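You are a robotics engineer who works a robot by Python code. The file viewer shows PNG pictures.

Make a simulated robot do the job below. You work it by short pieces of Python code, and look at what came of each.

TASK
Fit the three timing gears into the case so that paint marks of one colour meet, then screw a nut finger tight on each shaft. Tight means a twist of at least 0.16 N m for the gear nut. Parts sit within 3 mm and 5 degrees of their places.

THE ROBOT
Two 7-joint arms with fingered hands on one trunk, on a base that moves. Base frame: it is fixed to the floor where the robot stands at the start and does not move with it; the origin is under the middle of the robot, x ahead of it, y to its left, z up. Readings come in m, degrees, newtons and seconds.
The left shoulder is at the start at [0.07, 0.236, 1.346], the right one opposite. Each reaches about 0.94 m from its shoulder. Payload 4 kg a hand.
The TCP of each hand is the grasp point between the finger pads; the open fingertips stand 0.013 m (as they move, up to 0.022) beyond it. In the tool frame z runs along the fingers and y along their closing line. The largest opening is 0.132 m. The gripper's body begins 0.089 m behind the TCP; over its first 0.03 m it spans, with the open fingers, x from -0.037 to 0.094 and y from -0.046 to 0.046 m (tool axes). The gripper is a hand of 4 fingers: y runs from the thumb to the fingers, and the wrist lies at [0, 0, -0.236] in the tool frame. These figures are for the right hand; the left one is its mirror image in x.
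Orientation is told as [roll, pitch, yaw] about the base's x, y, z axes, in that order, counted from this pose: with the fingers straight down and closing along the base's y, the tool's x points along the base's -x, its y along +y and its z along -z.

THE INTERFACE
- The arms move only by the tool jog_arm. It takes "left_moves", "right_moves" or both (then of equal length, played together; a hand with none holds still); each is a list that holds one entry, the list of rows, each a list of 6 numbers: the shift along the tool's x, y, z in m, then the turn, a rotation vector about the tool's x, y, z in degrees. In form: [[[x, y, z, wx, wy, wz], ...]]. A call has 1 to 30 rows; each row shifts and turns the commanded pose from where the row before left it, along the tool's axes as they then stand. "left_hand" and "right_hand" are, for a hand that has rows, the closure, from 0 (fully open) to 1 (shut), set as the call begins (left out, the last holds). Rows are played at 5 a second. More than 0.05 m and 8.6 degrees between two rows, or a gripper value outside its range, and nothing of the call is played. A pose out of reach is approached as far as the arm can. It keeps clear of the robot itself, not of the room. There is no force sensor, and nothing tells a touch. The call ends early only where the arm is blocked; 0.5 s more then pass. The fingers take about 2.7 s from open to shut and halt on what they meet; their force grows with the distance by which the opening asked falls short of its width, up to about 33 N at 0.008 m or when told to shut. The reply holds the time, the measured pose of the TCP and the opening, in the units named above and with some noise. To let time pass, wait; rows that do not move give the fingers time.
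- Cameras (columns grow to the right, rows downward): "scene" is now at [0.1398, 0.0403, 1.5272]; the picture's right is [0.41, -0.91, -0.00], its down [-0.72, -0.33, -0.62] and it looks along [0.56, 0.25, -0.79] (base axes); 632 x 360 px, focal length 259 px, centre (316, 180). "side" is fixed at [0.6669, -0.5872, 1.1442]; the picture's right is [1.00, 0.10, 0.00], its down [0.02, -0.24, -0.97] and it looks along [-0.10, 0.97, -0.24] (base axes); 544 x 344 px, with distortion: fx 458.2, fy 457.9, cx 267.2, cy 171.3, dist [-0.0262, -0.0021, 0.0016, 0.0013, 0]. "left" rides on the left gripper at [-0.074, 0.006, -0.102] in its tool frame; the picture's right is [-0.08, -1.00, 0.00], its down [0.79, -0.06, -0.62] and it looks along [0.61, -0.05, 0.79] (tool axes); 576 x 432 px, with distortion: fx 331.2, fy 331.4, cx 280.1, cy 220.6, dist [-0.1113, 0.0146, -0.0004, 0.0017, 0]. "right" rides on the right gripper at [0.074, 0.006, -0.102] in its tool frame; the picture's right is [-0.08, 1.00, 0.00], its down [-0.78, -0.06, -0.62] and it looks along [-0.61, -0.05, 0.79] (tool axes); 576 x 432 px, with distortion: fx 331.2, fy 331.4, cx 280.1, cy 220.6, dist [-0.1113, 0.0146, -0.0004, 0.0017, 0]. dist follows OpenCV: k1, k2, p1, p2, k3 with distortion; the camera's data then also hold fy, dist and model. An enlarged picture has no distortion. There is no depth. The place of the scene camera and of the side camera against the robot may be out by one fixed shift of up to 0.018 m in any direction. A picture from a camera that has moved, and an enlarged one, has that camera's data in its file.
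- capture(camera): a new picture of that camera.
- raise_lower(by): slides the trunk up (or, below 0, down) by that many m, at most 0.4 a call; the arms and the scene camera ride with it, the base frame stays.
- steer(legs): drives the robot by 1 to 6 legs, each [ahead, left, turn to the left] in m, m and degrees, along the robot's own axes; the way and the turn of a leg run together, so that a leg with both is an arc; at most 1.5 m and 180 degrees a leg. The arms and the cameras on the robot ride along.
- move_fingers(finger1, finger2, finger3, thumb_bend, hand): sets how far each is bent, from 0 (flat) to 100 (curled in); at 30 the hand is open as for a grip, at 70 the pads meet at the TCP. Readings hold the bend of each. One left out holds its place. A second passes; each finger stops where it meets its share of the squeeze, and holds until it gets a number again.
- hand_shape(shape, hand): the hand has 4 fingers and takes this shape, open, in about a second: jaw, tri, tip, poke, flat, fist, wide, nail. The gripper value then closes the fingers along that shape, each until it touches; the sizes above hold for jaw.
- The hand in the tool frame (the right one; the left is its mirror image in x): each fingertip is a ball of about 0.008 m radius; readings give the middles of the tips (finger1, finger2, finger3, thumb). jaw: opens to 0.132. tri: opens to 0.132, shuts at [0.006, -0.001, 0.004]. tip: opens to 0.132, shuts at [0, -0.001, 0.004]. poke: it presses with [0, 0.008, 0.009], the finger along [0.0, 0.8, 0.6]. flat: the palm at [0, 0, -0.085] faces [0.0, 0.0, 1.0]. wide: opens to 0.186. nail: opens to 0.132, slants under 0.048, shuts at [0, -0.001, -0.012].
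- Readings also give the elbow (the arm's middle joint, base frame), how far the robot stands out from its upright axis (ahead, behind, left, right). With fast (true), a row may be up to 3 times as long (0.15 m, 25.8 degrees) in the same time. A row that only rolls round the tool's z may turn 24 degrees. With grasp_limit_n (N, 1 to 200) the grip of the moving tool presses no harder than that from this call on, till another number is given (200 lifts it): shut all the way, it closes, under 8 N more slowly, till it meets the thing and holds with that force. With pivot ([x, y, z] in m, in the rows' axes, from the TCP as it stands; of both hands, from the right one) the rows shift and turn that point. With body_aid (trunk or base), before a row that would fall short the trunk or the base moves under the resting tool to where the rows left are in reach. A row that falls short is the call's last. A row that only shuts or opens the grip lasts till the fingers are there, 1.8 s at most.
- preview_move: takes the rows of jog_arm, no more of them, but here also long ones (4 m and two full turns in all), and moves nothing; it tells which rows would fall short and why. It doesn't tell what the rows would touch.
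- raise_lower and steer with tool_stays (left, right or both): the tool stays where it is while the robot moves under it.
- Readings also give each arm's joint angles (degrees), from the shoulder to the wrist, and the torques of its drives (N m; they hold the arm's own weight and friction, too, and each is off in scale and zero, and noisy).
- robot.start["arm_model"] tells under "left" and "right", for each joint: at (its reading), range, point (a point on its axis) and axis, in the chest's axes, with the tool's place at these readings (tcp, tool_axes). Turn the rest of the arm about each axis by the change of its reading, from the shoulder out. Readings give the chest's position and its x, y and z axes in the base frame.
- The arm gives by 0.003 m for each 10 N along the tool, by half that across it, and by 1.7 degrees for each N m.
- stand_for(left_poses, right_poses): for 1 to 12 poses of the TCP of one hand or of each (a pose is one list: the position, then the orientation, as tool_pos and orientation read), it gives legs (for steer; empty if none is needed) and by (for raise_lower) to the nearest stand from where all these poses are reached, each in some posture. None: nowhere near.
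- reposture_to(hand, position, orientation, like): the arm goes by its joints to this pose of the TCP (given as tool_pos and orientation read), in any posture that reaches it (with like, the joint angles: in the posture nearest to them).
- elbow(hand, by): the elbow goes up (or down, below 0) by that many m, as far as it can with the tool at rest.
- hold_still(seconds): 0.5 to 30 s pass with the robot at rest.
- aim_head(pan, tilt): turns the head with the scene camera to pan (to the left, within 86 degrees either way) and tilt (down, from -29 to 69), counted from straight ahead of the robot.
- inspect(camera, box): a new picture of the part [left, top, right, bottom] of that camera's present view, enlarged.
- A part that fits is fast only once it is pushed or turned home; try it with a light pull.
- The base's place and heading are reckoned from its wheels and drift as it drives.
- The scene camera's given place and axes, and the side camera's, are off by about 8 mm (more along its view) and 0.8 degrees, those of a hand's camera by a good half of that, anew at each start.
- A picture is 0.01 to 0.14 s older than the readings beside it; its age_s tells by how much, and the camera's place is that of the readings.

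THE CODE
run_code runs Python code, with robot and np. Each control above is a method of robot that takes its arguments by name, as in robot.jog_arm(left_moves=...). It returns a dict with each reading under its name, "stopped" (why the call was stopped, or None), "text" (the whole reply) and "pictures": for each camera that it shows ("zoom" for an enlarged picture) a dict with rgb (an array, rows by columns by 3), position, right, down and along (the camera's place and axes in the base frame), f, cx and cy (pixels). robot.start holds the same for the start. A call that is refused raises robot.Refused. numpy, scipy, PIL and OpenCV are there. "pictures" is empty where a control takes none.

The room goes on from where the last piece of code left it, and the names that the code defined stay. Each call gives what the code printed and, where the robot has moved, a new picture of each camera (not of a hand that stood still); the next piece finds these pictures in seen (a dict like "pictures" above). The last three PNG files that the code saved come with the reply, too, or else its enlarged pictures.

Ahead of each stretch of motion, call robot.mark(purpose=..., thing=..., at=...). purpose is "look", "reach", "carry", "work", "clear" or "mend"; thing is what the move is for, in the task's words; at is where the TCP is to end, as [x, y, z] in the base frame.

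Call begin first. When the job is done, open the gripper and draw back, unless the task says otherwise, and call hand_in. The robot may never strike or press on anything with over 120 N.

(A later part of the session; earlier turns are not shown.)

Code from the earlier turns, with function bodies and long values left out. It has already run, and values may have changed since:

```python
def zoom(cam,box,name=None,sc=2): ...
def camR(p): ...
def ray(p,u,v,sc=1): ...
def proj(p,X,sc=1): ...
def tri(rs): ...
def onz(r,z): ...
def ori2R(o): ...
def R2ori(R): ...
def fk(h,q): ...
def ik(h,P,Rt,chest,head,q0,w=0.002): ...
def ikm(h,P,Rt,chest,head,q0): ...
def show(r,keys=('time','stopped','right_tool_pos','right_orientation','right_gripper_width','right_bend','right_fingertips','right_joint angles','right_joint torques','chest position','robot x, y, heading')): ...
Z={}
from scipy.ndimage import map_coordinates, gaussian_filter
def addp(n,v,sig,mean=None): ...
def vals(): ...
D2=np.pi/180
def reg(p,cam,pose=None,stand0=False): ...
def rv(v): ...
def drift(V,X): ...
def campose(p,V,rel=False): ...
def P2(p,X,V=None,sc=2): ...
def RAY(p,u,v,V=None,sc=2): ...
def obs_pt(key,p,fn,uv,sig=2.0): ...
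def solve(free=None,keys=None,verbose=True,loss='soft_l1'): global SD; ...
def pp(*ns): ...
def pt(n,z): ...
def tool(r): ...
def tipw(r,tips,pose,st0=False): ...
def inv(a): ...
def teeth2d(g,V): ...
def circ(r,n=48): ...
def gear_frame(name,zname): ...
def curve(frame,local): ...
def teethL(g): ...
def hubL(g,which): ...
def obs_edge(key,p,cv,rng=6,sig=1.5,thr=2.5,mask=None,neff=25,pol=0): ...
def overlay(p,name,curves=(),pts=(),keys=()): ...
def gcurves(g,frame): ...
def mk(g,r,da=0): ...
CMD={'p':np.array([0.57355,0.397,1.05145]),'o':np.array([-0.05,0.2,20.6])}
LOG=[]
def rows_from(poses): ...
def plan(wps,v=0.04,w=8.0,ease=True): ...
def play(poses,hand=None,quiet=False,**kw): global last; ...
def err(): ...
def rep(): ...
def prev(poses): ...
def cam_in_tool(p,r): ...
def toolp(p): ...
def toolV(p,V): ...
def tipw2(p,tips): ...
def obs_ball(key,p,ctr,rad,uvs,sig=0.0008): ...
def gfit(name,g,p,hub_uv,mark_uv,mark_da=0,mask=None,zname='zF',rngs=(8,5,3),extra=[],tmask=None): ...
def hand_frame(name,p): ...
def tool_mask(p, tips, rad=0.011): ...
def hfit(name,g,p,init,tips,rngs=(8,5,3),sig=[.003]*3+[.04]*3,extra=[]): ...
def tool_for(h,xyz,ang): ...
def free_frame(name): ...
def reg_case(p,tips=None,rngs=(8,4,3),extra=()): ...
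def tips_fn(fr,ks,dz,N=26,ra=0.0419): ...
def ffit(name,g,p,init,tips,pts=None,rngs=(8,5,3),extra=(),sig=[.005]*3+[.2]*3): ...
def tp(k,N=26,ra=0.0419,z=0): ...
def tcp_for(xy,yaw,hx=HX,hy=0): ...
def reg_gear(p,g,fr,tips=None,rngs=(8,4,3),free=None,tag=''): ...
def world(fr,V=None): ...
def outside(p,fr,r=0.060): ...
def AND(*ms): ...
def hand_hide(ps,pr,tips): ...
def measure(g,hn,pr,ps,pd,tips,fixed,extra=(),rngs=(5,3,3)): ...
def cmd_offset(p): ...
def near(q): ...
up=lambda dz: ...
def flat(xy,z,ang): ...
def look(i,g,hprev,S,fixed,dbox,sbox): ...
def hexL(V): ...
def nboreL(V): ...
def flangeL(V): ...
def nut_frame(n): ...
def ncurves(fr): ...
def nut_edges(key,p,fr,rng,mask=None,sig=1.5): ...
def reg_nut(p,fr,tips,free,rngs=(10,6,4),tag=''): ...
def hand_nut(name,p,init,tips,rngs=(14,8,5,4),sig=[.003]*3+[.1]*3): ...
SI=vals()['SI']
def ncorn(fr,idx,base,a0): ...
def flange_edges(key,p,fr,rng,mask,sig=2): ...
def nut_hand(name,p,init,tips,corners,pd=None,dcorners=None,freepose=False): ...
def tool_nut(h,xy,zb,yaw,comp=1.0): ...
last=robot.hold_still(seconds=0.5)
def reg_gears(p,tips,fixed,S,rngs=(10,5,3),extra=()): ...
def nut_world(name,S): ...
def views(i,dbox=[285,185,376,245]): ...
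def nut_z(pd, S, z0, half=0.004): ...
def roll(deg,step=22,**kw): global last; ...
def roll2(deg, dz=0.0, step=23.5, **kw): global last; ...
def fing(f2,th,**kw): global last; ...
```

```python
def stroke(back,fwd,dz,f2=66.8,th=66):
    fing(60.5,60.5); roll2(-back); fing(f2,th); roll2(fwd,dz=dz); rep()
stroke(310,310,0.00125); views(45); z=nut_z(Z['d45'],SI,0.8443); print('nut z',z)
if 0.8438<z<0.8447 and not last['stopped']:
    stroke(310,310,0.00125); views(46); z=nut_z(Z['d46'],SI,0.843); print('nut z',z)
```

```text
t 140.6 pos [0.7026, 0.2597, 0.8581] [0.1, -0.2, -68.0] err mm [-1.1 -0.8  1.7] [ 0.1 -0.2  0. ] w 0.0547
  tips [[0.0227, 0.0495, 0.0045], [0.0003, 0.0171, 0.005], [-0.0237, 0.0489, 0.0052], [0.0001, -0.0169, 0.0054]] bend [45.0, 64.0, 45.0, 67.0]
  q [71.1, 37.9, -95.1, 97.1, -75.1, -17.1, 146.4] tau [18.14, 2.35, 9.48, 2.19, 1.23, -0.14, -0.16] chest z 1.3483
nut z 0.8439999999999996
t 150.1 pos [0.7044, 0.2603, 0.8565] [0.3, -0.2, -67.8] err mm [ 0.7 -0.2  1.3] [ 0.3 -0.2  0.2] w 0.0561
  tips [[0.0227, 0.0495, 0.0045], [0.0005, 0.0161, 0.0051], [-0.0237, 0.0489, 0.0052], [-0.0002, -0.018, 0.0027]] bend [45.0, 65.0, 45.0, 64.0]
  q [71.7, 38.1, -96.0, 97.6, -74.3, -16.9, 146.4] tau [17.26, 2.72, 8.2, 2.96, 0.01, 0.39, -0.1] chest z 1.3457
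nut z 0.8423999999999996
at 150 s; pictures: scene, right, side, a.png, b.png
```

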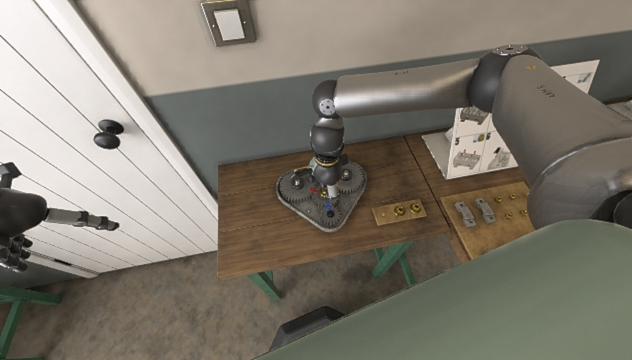

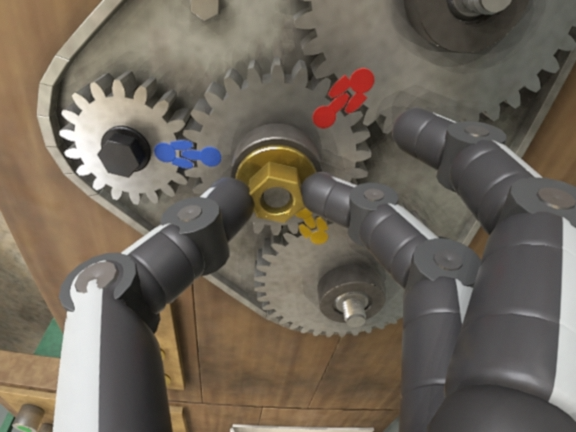

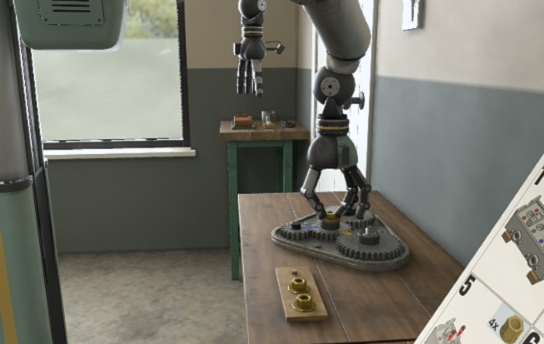

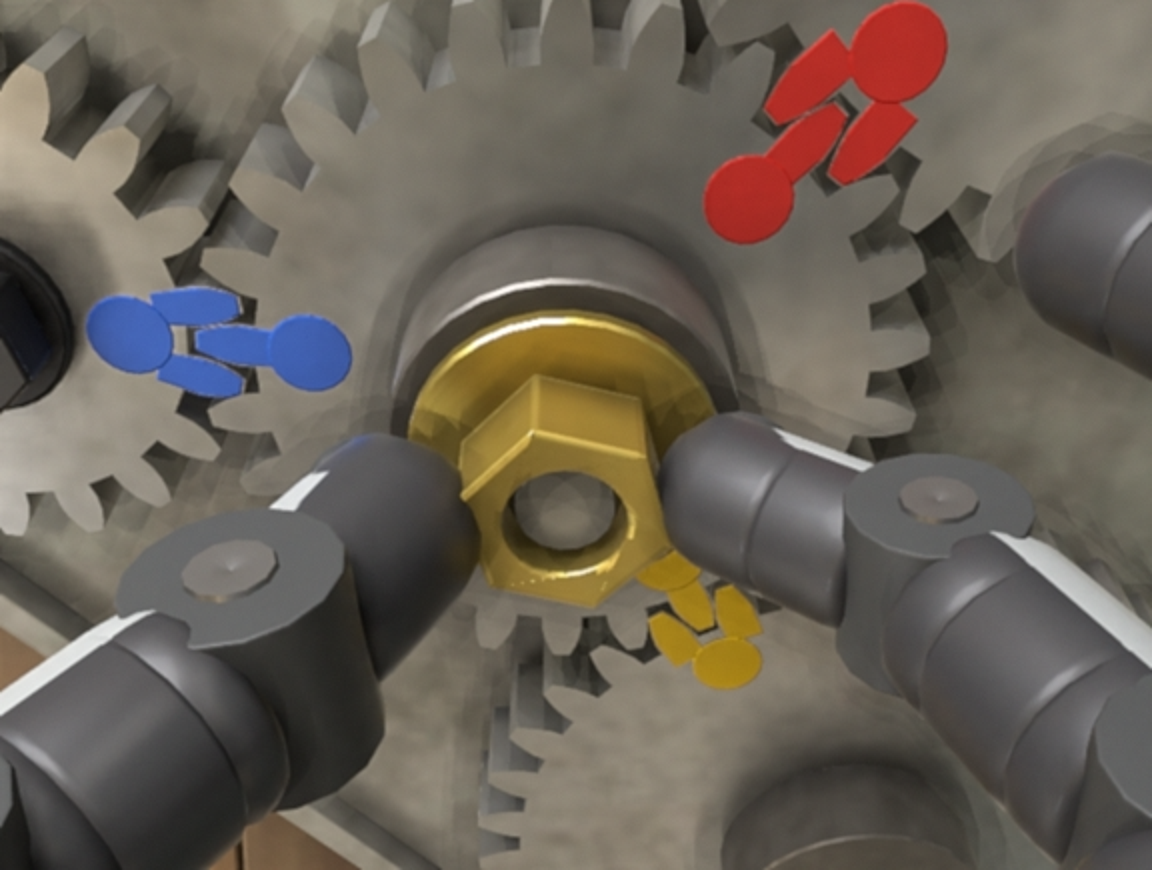

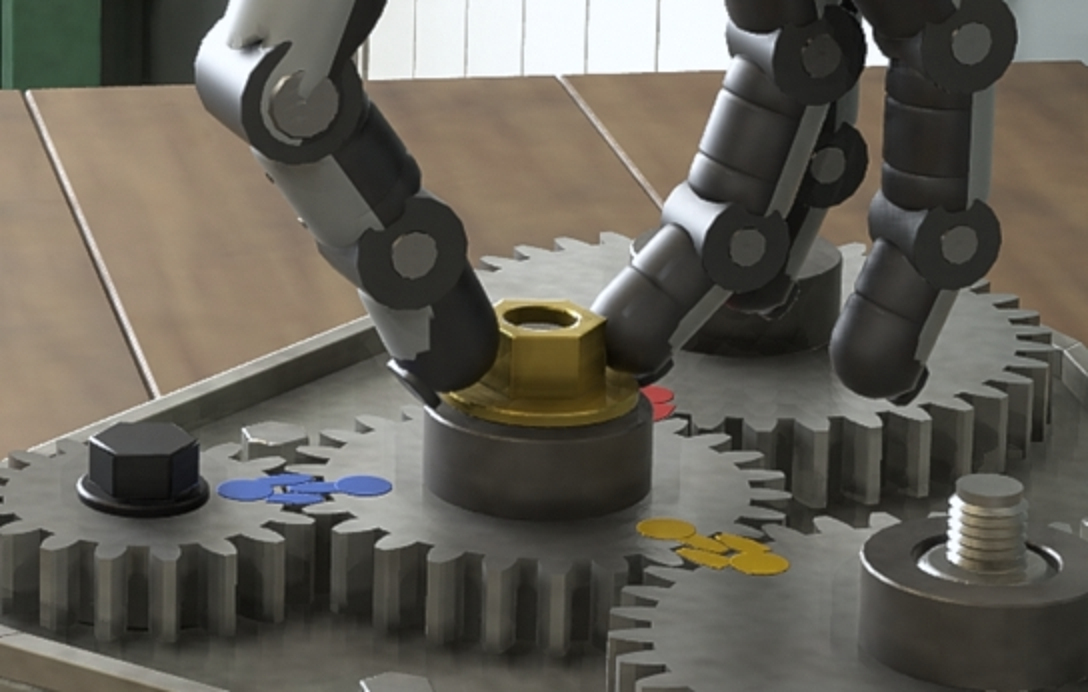

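```python
def tau7(n=12):
    T=[]
    for _ in range(n):
        r=robot.capture(camera='side')
        if 'right_joint torques' not in r: return None
        T.append(r['right_joint torques'])
    return np.round(np.mean(T,0),3),np.round(np.std(T,0),3)
print(tau7(6))
fing(60.5,60.5); roll2(-312,grasp_limit_n=200); rep(); print('free',tau7())
fing(70,68); rep(); print('pinched',tau7())
roll2(150,dz=0.001); rep(); print('turned',tau7())
views(47); print('nut z',nut_z(Z['d47'],SI,0.842))
```

```text
None
t 154.5 pos [0.7027, 0.2606, 0.8568] [0.1, -0.2, -115.6] err mm [-1.   0.1  1.6] [ 0.1 -0.2  0.4] w 0.0637
  tips [[0.0227, 0.0495, 0.0045], [-0.0001, 0.0246, 0.0044], [-0.0237, 0.0489, 0.0052], [0.0007, -0.0266, 0.0028]] bend [45.0, 60.0, 45.0, 60.0]
  q [93.2, 31.0, -127.7, 101.1, -54.2, -4.0, -155.8] tau [19.63, 1.64, 7.81, 0.13, -0.18, 0.23, -0.1] chest z 1.3414
free None
t 155.7 pos [0.702, 0.2613, 0.8601] [0.4, -0.3, -115.7] err mm [-1.7  0.8  4.9] [ 0.4 -0.3  0.3] w 0.0515
  tips [[0.0227, 0.0495, 0.0045], [0.0003, 0.0176, 0.0085], [-0.0237, 0.0489, 0.0052], [-0.0002, -0.0135, 0.0056]] bend [45.0, 63.0, 45.0, 69.0]
  q [93.4, 30.8, -127.5, 101.5, -54.5, -4.1, -155.2] tau [18.66, 2.73, 5.8, -2.44, -0.43, -1.21, -0.13] chest z 1.3408
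pinched None
t 157.7 pos [0.7001, 0.2604, 0.8593] [0.3, 0.0, 94.6] err mm [-3.6 -0.1  5.1] [0.3 0.  0.6] w 0.0711
  tips [[0.0227, 0.0495, 0.0045], [0.0, 0.0113, 0.0066], [-0.0237, 0.0489, 0.0052], [0.0005, -0.033, 0.0081]] bend [45.0, 67.0, 45.0, 62.0]
  q [78.6, 37.3, -105.0, 99.1, -69.6, -12.1, -13.1] tau [18.78, 3.25, 7.92, -2.21, 1.28, -1.95, -0.13] chest z 1.3415
turned None
nut z 0.8414499999999996
at 158 s; pictures: scene, right, side, a.png, b.png
```

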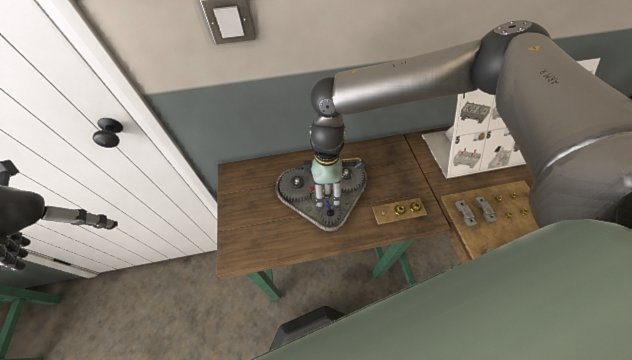

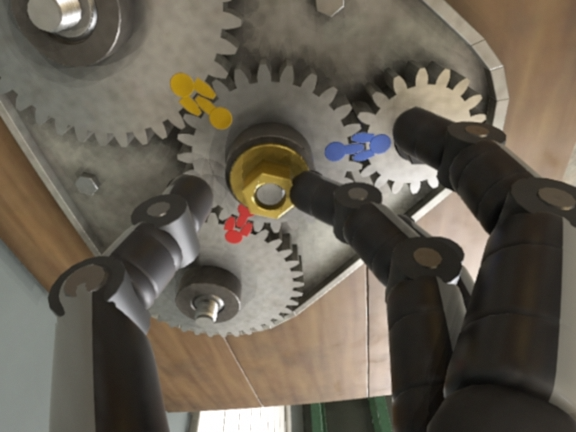

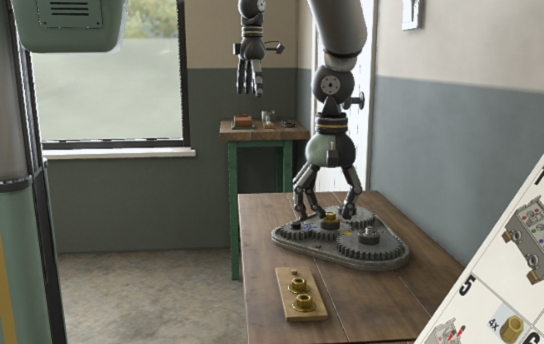

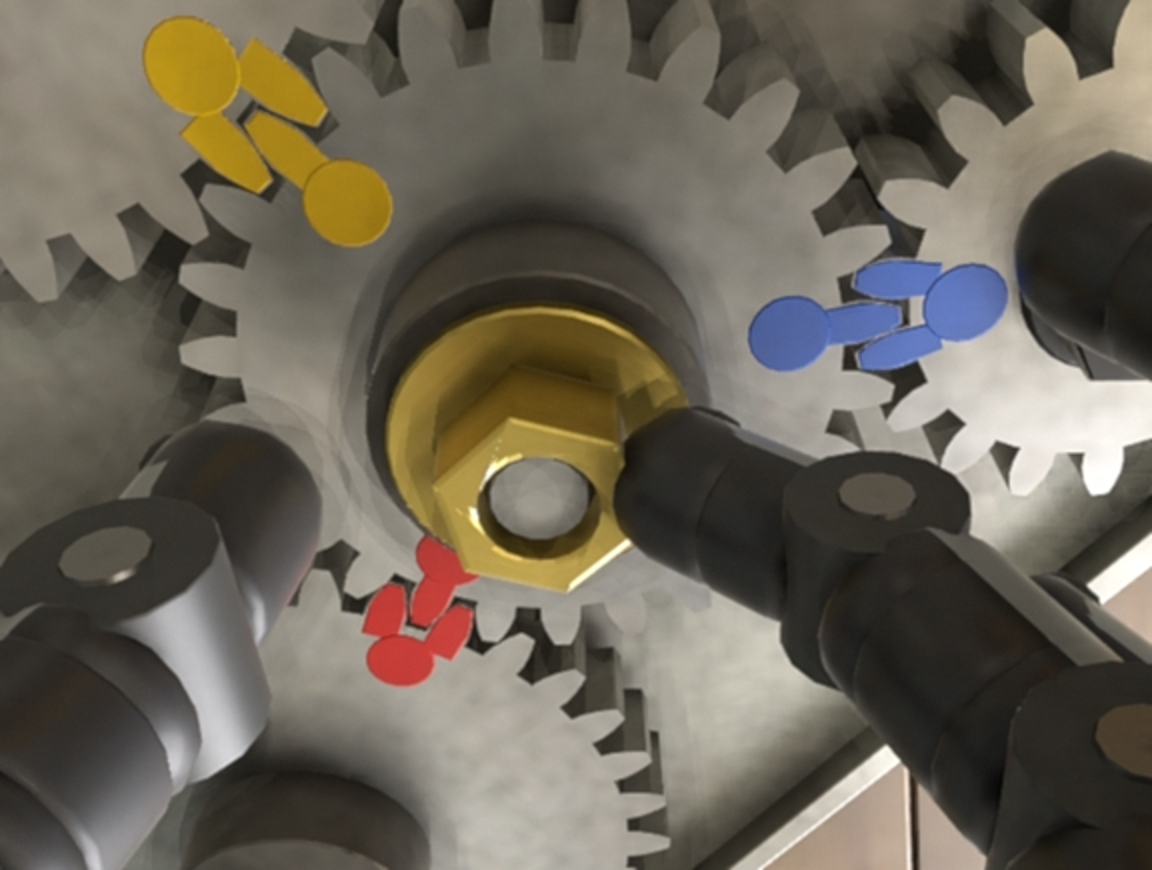

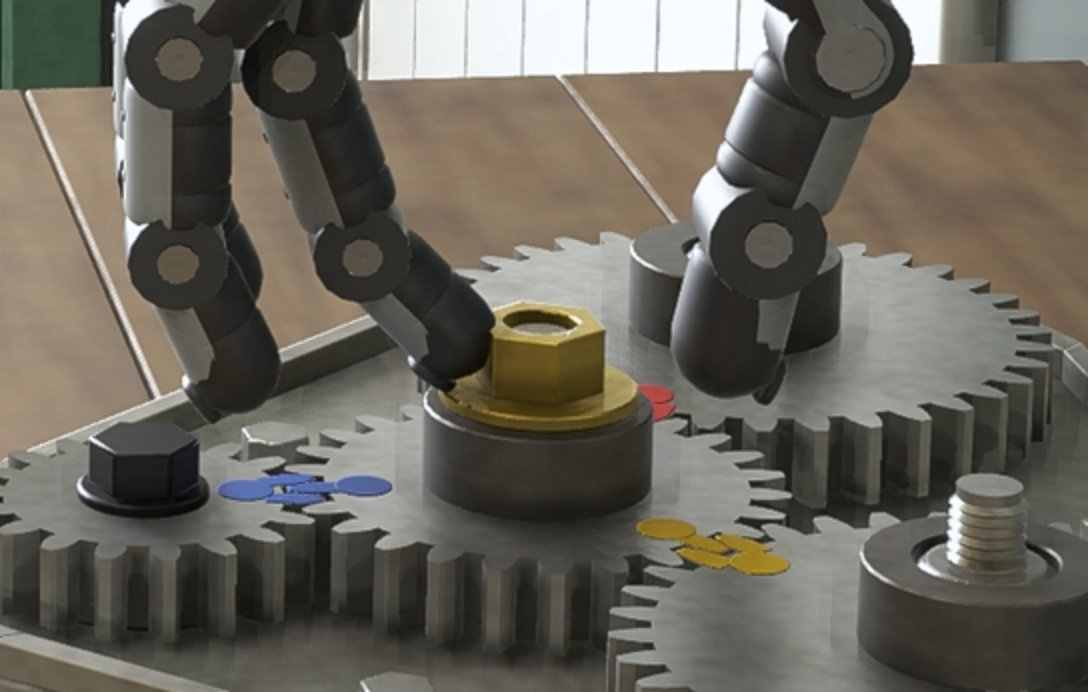

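```python
last=robot.hold_still(seconds=0.5); rep(); print(last['text'][:1500])
p=zoom('side',[300,180,385,235],'b.png')
```

```text
t 158.2 pos [0.7011, 0.2595, 0.8598] [0.3, -0.1, 94.5] err mm [-2.6 -1.   5.6] [ 0.3 -0.1  0.5] w 0.0559
  tips [[0.0227, 0.0495, 0.0045], [0.0, 0.0125, 0.0084], [-0.0237, 0.0489, 0.0052], [-0.0002, -0.0179, 0.0055]] bend [45.0, 66.0, 45.0, 67.0]
  q [78.7, 37.4, -104.9, 98.8, -69.6, -11.9, -13.3] tau [16.42, 2.61, 6.67, -0.69, 0.9, -0.95, -0.17] chest z 1.3415
time: 158.2
left_tool_pos: [0.4925, 0.7541, 1.0512]
left_orientation: [-0.2, 0.1, 20.7]
left_gripper_width: 0.1317
left_shape: jaw
left_bend: [30.0, 30.0, 30.0, 30.0]
left_fingertips: [[-0.0235, 0.0734, 0.0051], [0.0, 0.0742, 0.0053], [0.0233, 0.0739, 0.0057], [0.0007, -0.0753, 0.0041]]
left_joint angles: [-41.3, 130.9, 27.0, 117.5, -57.1, 16.4, -123.8]
left_joint torques: [10.95, 11.14, 5.03, -3.44, 0.02, -0.07, -0.06]
left_elbow: [0.2444, 0.8105, 1.5035]
right_tool_pos: [0.7011, 0.2595, 0.8598]
right_orientation: [0.3, -0.1, 94.5]
right_gripper_width: 0.0559
right_shape: fingers
right_bend: [45.0, 66.0, 45.0, 67.0]
right_fingertips: [[0.0227, 0.0495, 0.0045], [0.0, 0.0125, 0.0084], [-0.0237, 0.0489, 0.0052], [-0.0002, -0.0179, 0.0055]]
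right_joint angles: [78.7, 37.4, -104.9, 98.8, -69.6, -11.9, -13.3]
right_joint torques: [16.42, 2.61, 6.67, -0.69, 0.9, -0.95, -0.17]
right_elbow: [0.6701, -0.0023, 1.2748]
trunk travel left (down, up): [-0.82, 0.12]
robot x, y, heading: [0.1819, 0.2678, 20.6]
stands out: [0.561, 0.288, 0.575, 0.498]
chest position: [0.1868, 0.2687, 1.3415]
chest axes: [[0.9358, 0.3525, -0.0016], [-0.3525, 0.9358, -0.0009], [0.0012, 0.0014, 1.0]]
head pan, tilt: [-22.0, 58.0]
at 158 s; pictures: scene, right, side, b.png
```

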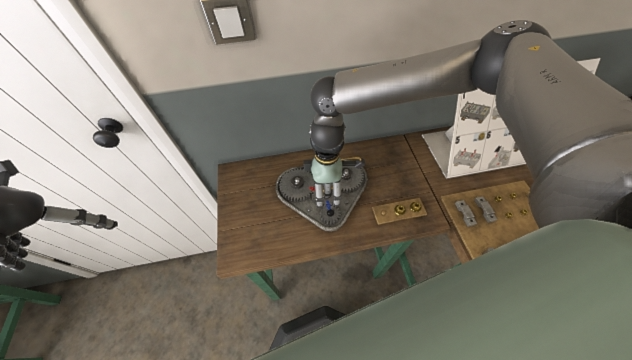

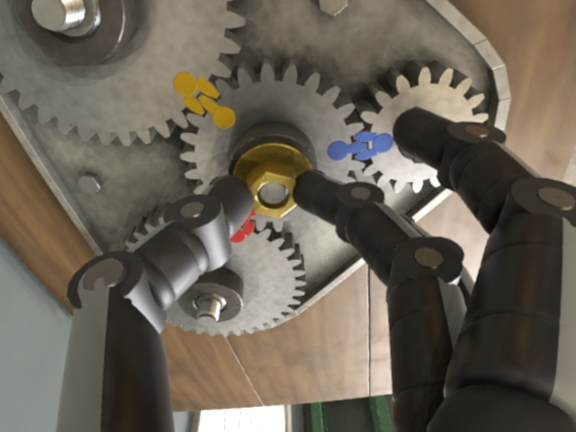

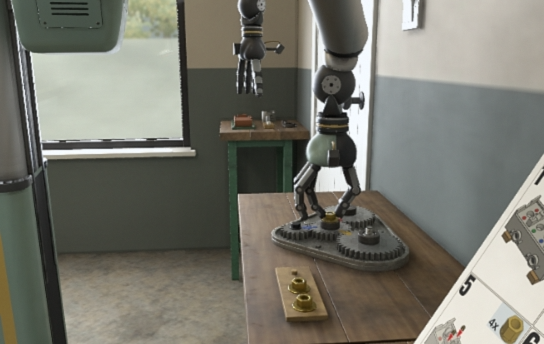

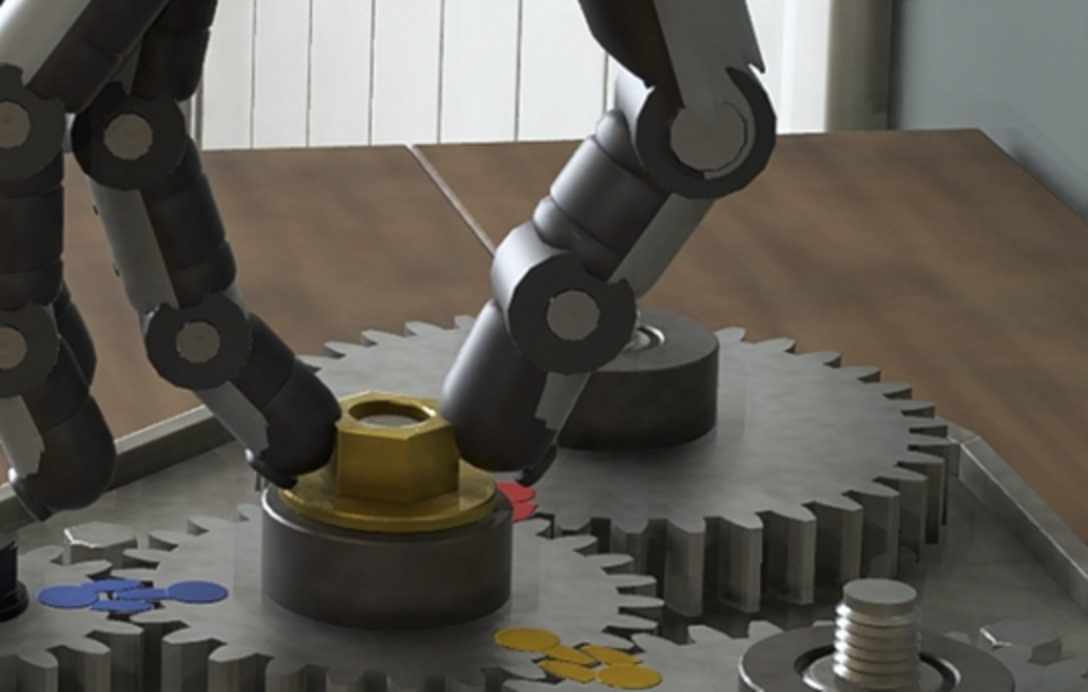

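```python
def brief():
    e,do=err(); t=last['right_fingertips']
    print('yaw %.0f'%CMD['o'][2],'tau7',last['right_joint torques'][6],'tau5,6',last['right_joint torques'][4:6],'err',np.round(e,1),'dyaw %.1f'%do[2],'f2',t[1],'th',t[3],'q7',last['right_joint angles'][6])
for i in range(5):
    roll(15); brief()
    if last['right_joint torques'][6]>0.0 or last['stopped']: break
views(48); print('nut z',nut_z(Z['d48'],SI,0.8415))
```

```text
yaw 79 tau7 -0.12 tau5,6 [0.41, 0.73] err [3.7 0.  7.7] dyaw 0.4 f2 [0.0001, 0.0192, 0.0095] th [-0.0004, -0.005, 0.0] q7 0.9
yaw 64 tau7 -0.11 tau5,6 [0.34, -0.88] err [ 1.2 -0.2  7.9] dyaw 0.3 f2 [0.0003, 0.0165, 0.0097] th [0.0008, -0.007, 0.0002] q7 15.7
yaw 49 tau7 -0.16 tau5,6 [-1.08, -0.8] err [-1.9  4.9  5.4] dyaw 0.2 f2 [-0.0008, 0.0092, 0.008] th [-0.0004, -0.0223, 0.0054] q7 30.8
yaw 34 tau7 -0.13 tau5,6 [1.28, 1.21] err [ 3.8 -1.4  6.5] dyaw 0.3 f2 [-0.0003, 0.0171, 0.0102] th [0.0001, -0.0058, 0.0011] q7 45.7
yaw 19 tau7 -0.11 tau5,6 [-2.55, -0.88] err [ 0.2  8.3 12.2] dyaw 0.6 f2 [0.0005, 0.0055, 0.0074] th [-0.0001, -0.0174, 0.0034] q7 60.9
nut z 0.8409999999999996
at 161 s; pictures: scene, right, side, a.png, b.png
```

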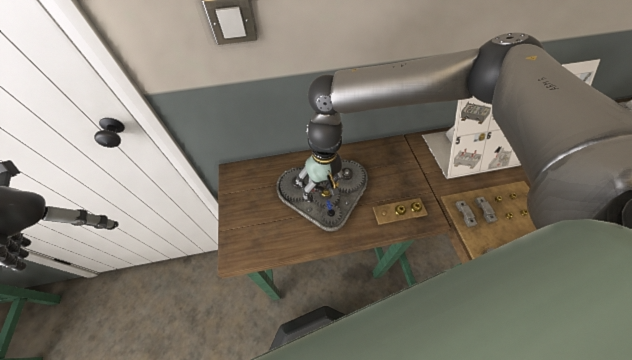

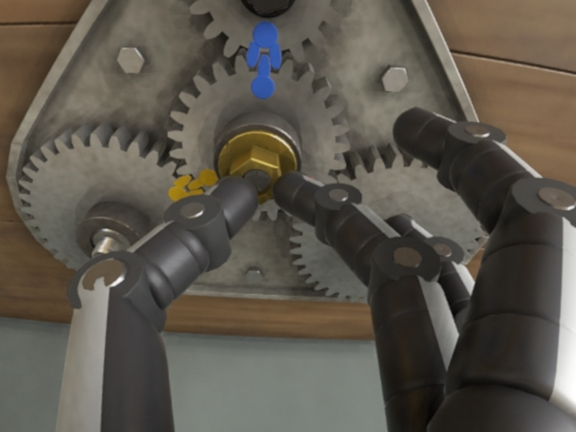

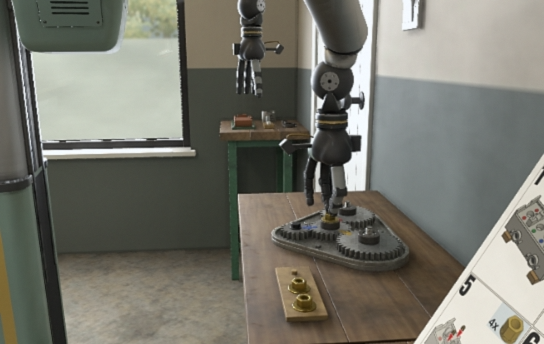

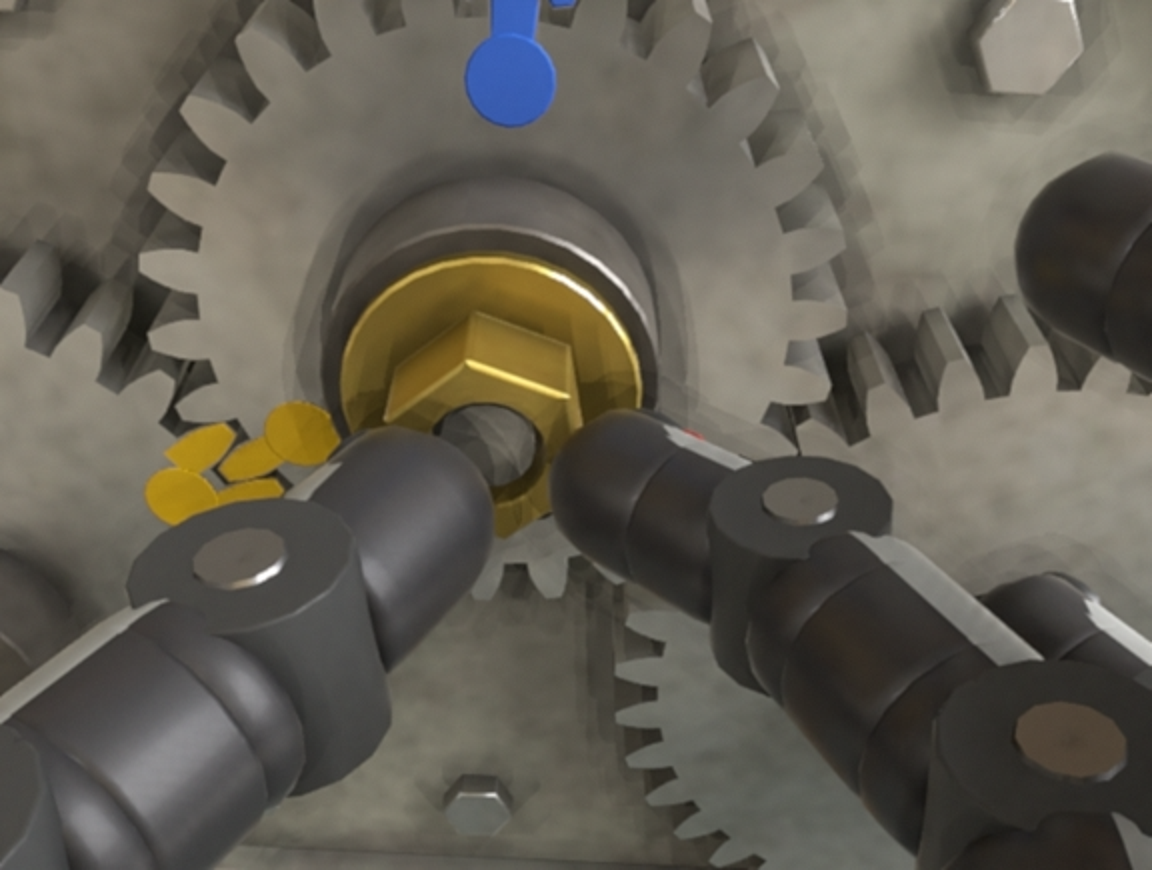

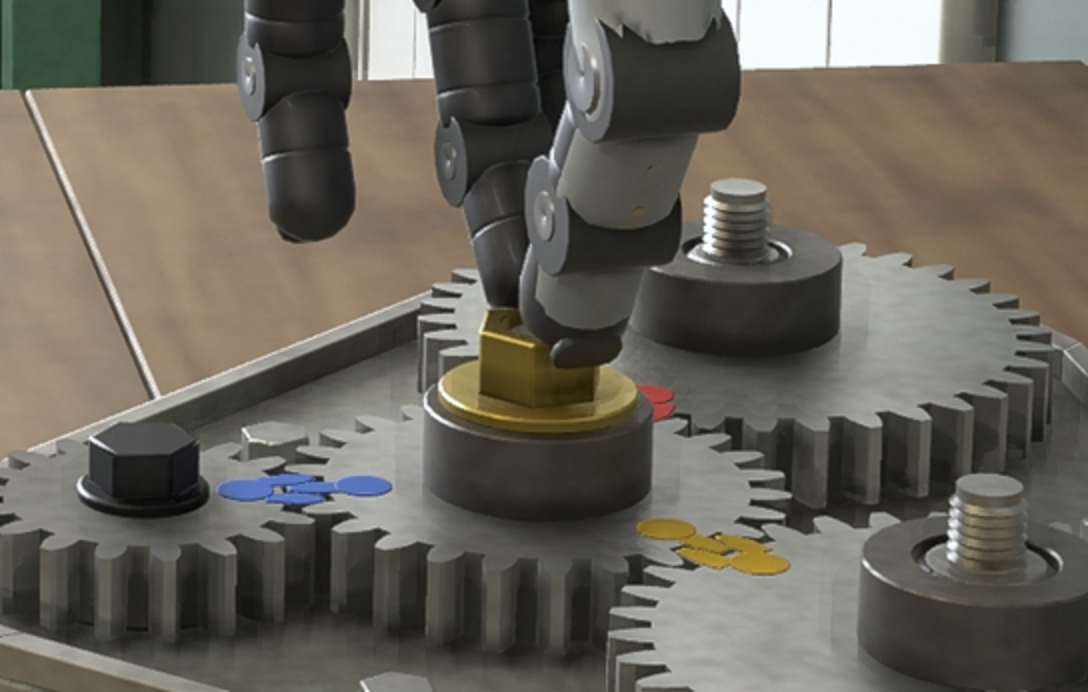

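```python
robot.mark(purpose='mend',thing='first gear nut',at=[0.7037,0.2605,0.8542])
fing(60,60); rep(); print(CMD)
views(49); print('nut z',nut_z(Z['d49'],SI,0.8412))
```

```text
t 162.7 pos [0.7051, 0.2607, 0.8558] [-0.2, -0.1, 19.3] err mm [1.4 0.2 1.6] [-0.2 -0.1  0.3] w 0.0642
  tips [[0.0227, 0.0495, 0.0045], [0.0003, 0.0256, 0.0065], [-0.0237, 0.0489, 0.0052], [-0.0002, -0.0268, 0.0042]] bend [45.0, 59.0, 45.0, 60.0]
  q [74.2, 37.7, -99.3, 97.8, -72.6, -15.2, 60.2] tau [18.6, 2.34, 8.73, 2.27, -0.11, 0.16, -0.12] chest z 1.3428
{'p': array([0.7037, 0.2605, 0.8542]), 'o': array([ 0.,  0., 19.])}
nut z 0.8411499999999995
at 163 s; pictures: scene, right, side, a.png, b.png
```

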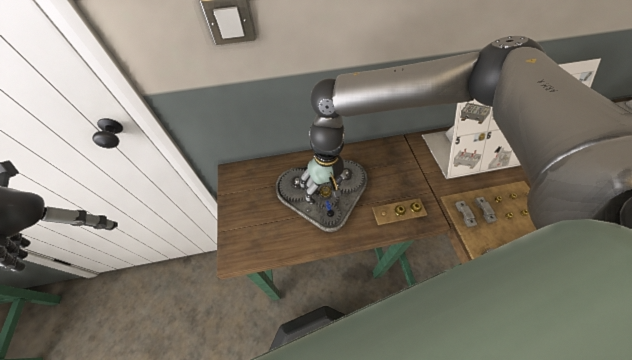

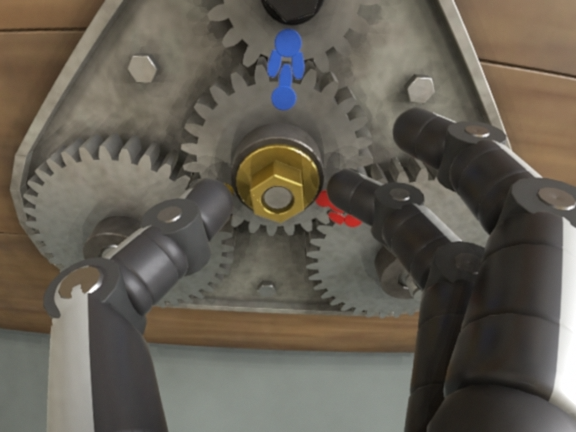

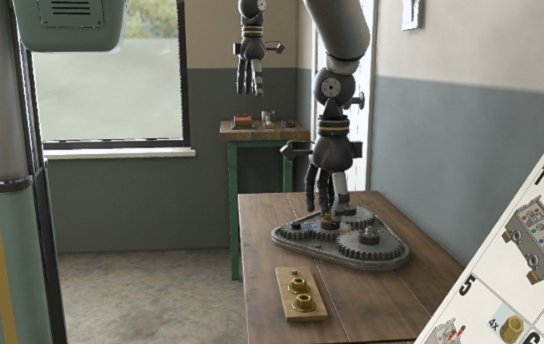

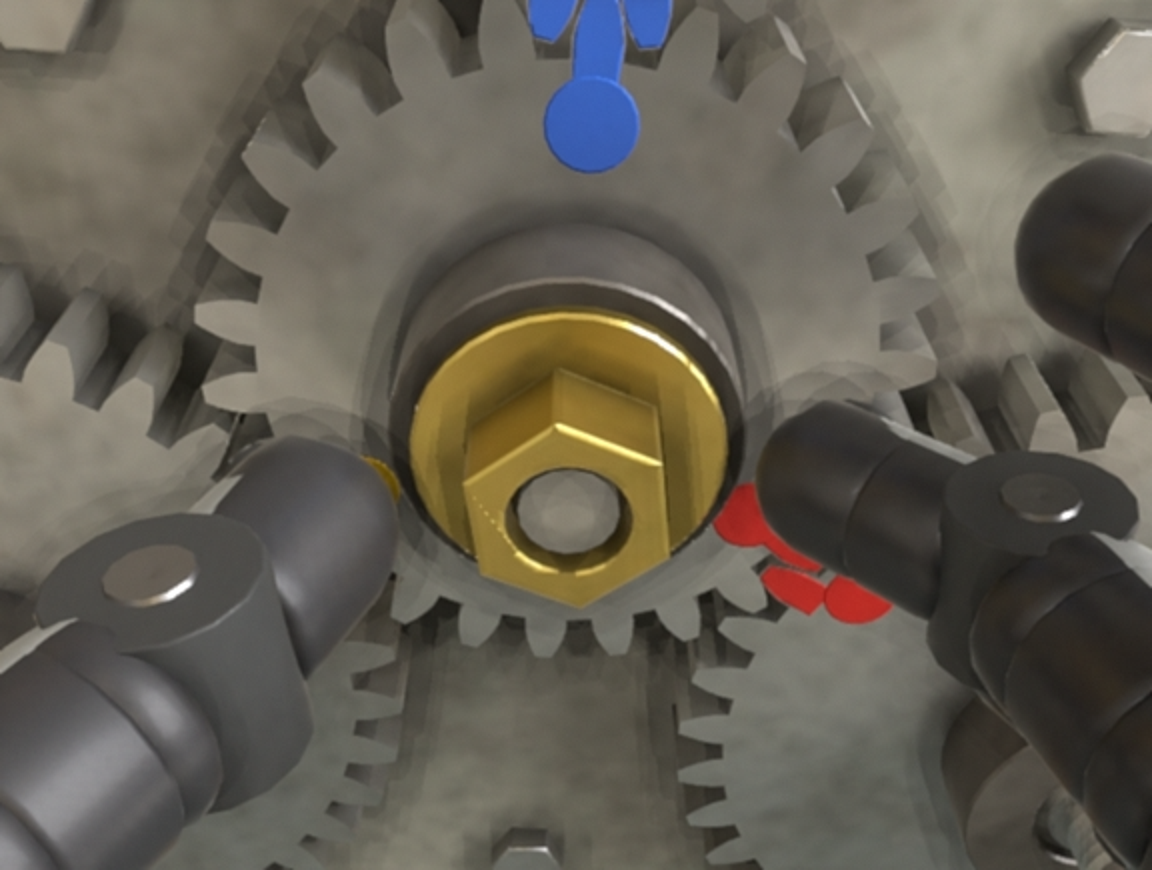

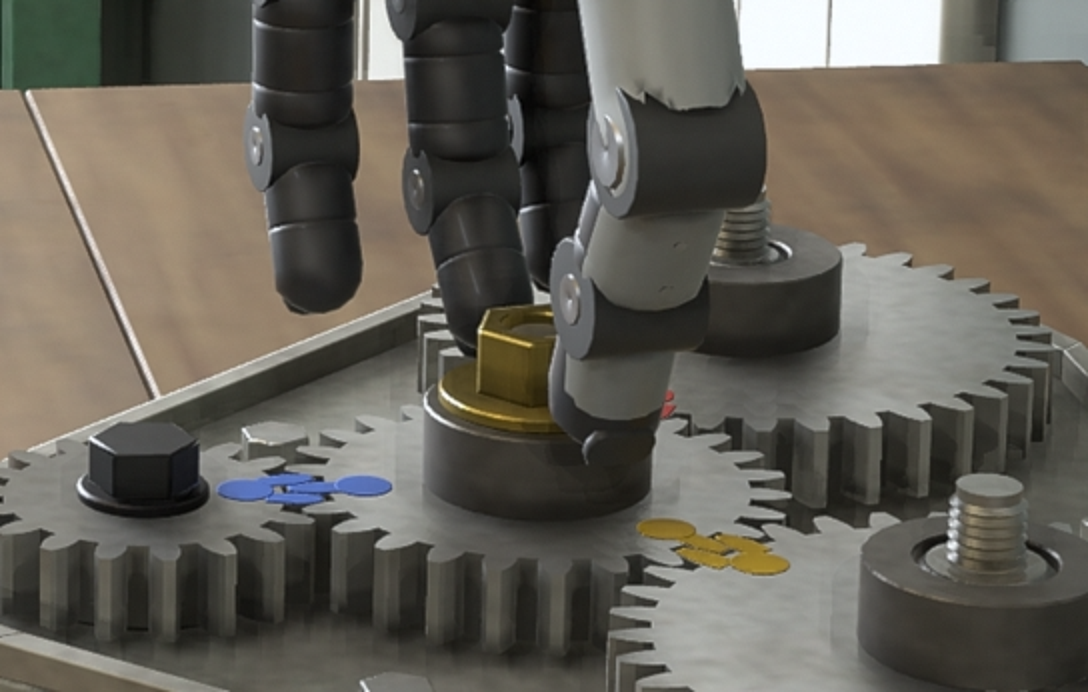

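```python
robot.mark(purpose='work',thing='first gear nut',at=[0.7037,0.2605,0.8542])
last=robot.jog_arm(right_moves=[[[0,0,0,0,0,0]]],grasp_limit_n=15)
fing(66.8,66); brief()
for i in range(6):
    roll(14); brief()
    e,_=err()
    if last['right_joint torques'][6]>0.0 or last['stopped'] or e[2]>4.5: break
views(50); print('nut z',nut_z(Z['d50'],SI,0.8412))
```

```text
yaw 19 tau7 -0.15 tau5,6 [0.38, 0.42] err [1.1 0.  0.8] dyaw 0.3 f2 [0.0001, 0.0172, 0.0062] th [-0.0002, -0.0162, 0.0035] q7 60.2
yaw 5 tau7 -0.1 tau5,6 [0.49, 0.4] err [-1.1  0.   1.6] dyaw -0.1 f2 [0.0001, 0.0172, 0.0062] th [-0.0004, -0.0167, 0.0028] q7 74.4
yaw -9 tau7 -0.11 tau5,6 [0.55, 0.44] err [-1.1 -0.1  1.5] dyaw 0.4 f2 [0.0006, 0.0167, 0.0041] th [-0.0004, -0.0167, 0.0028] q7 87.5
yaw -23 tau7 -0.1 tau5,6 [0.6, 0.22] err [-1.4 -0.2  1.9] dyaw 0.0 f2 [-0.0003, 0.0171, 0.0059] th [-0.0004, -0.0167, 0.0028] q7 102.3
yaw -37 tau7 -0.05 tau5,6 [0.89, 0.34] err [ 0.4 -0.2  0.3] dyaw 0.2 f2 [-0.0003, 0.0171, 0.0059] th [-0.0004, -0.0167, 0.0028] q7 116.5
yaw -51 tau7 0.01 tau5,6 [0.72, 0.37] err [-0.1  0.   0.6] dyaw 0.4 f2 [-0.0003, 0.0171, 0.0059] th [-0.0004, -0.0167, 0.0028] q7 130.3
nut z 0.8408999999999995
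at 167 s; pictures: scene, right, side, a.png, b.png
```

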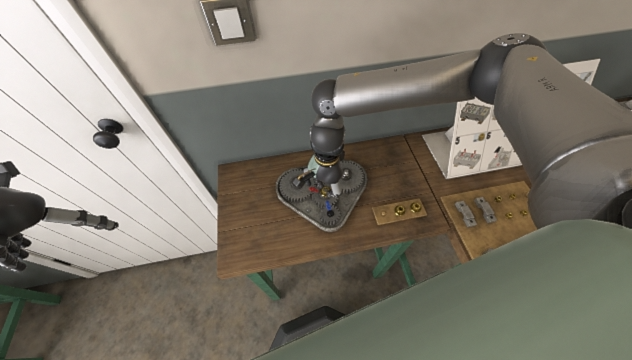

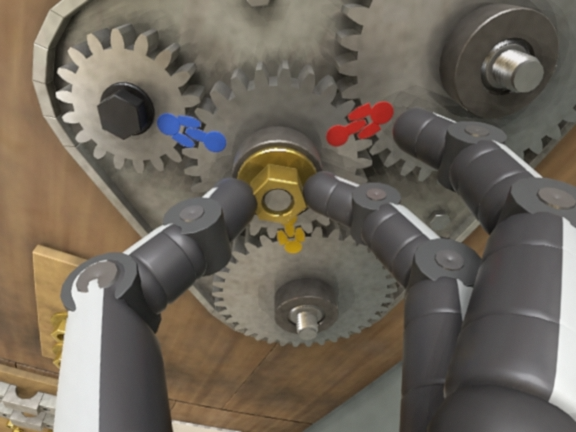

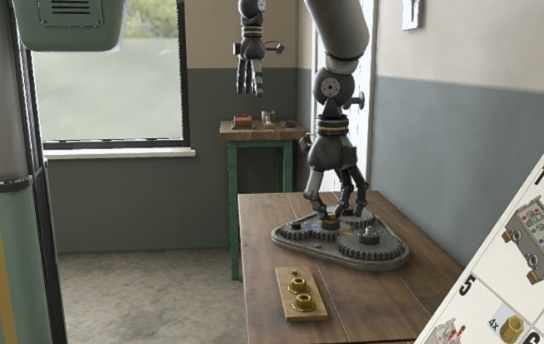

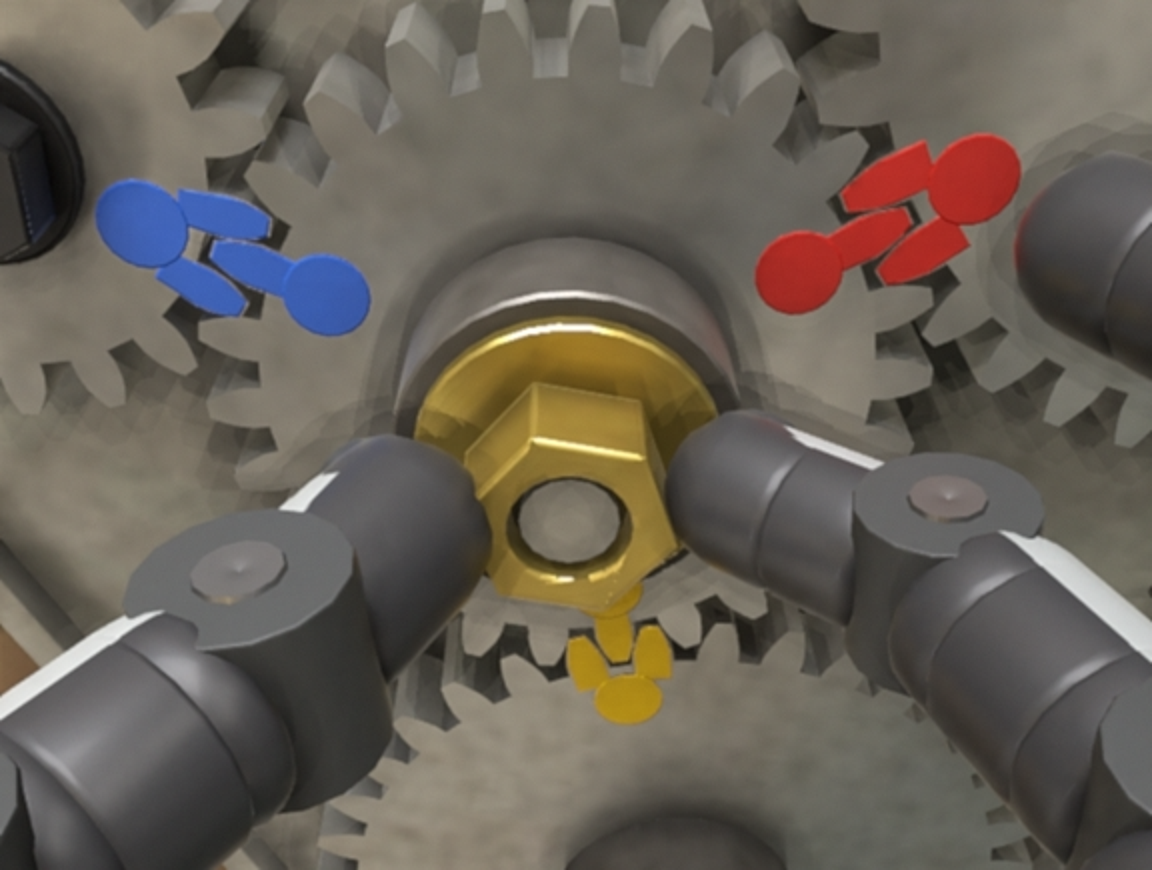

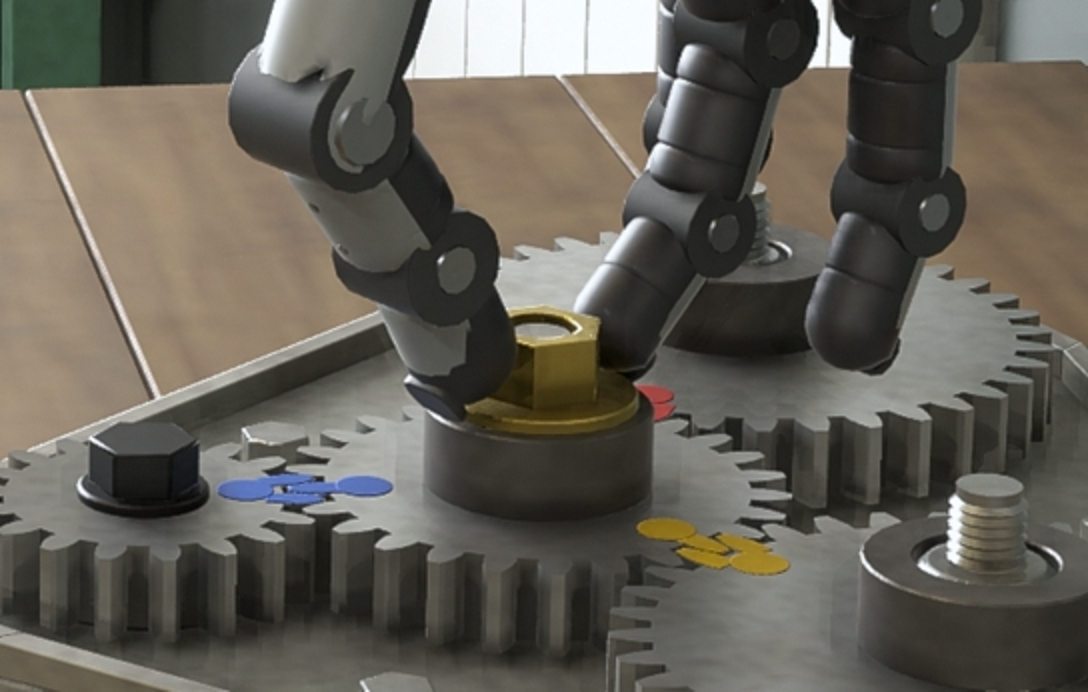

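```python
for i in range(4):
    roll(7); brief()
    e,_=err()
    if last['right_joint torques'][6]>0.2 or last['stopped'] or e[2]>4.5: break
views(51); print('nut z',nut_z(Z['d51'],SI,0.8412))
```

```text
yaw -58 tau7 -0.08 tau5,6 [0.66, 0.47] err [ 1.1 -0.6  1.4] dyaw 0.0 f2 [-0.0003, 0.0171, 0.0059] th [-0.0005, -0.019, 0.0053] q7 137.6
yaw -65 tau7 -0.1 tau5,6 [0.41, 0.28] err [-0.2  0.4  1.3] dyaw 0.2 f2 [-0.0003, 0.0171, 0.0059] th [-0.0005, -0.019, 0.0053] q7 143.9
yaw -72 tau7 -0.18 tau5,6 [-0.44, -0.26] err [-0.3 -0.5  1.3] dyaw 0.1 f2 [-0.0003, 0.0171, 0.0059] th [0.0001, -0.0186, 0.0041] q7 150.9
yaw -79 tau7 -0.11 tau5,6 [-0.53, -0.11] err [-0.  -0.3  1.1] dyaw 0.1 f2 [-0.0003, 0.0171, 0.0059] th [0.0007, -0.0177, 0.0041] q7 157.8
nut z 0.8409499999999995
at 170 s; pictures: scene, right, side, a.png, b.png
```

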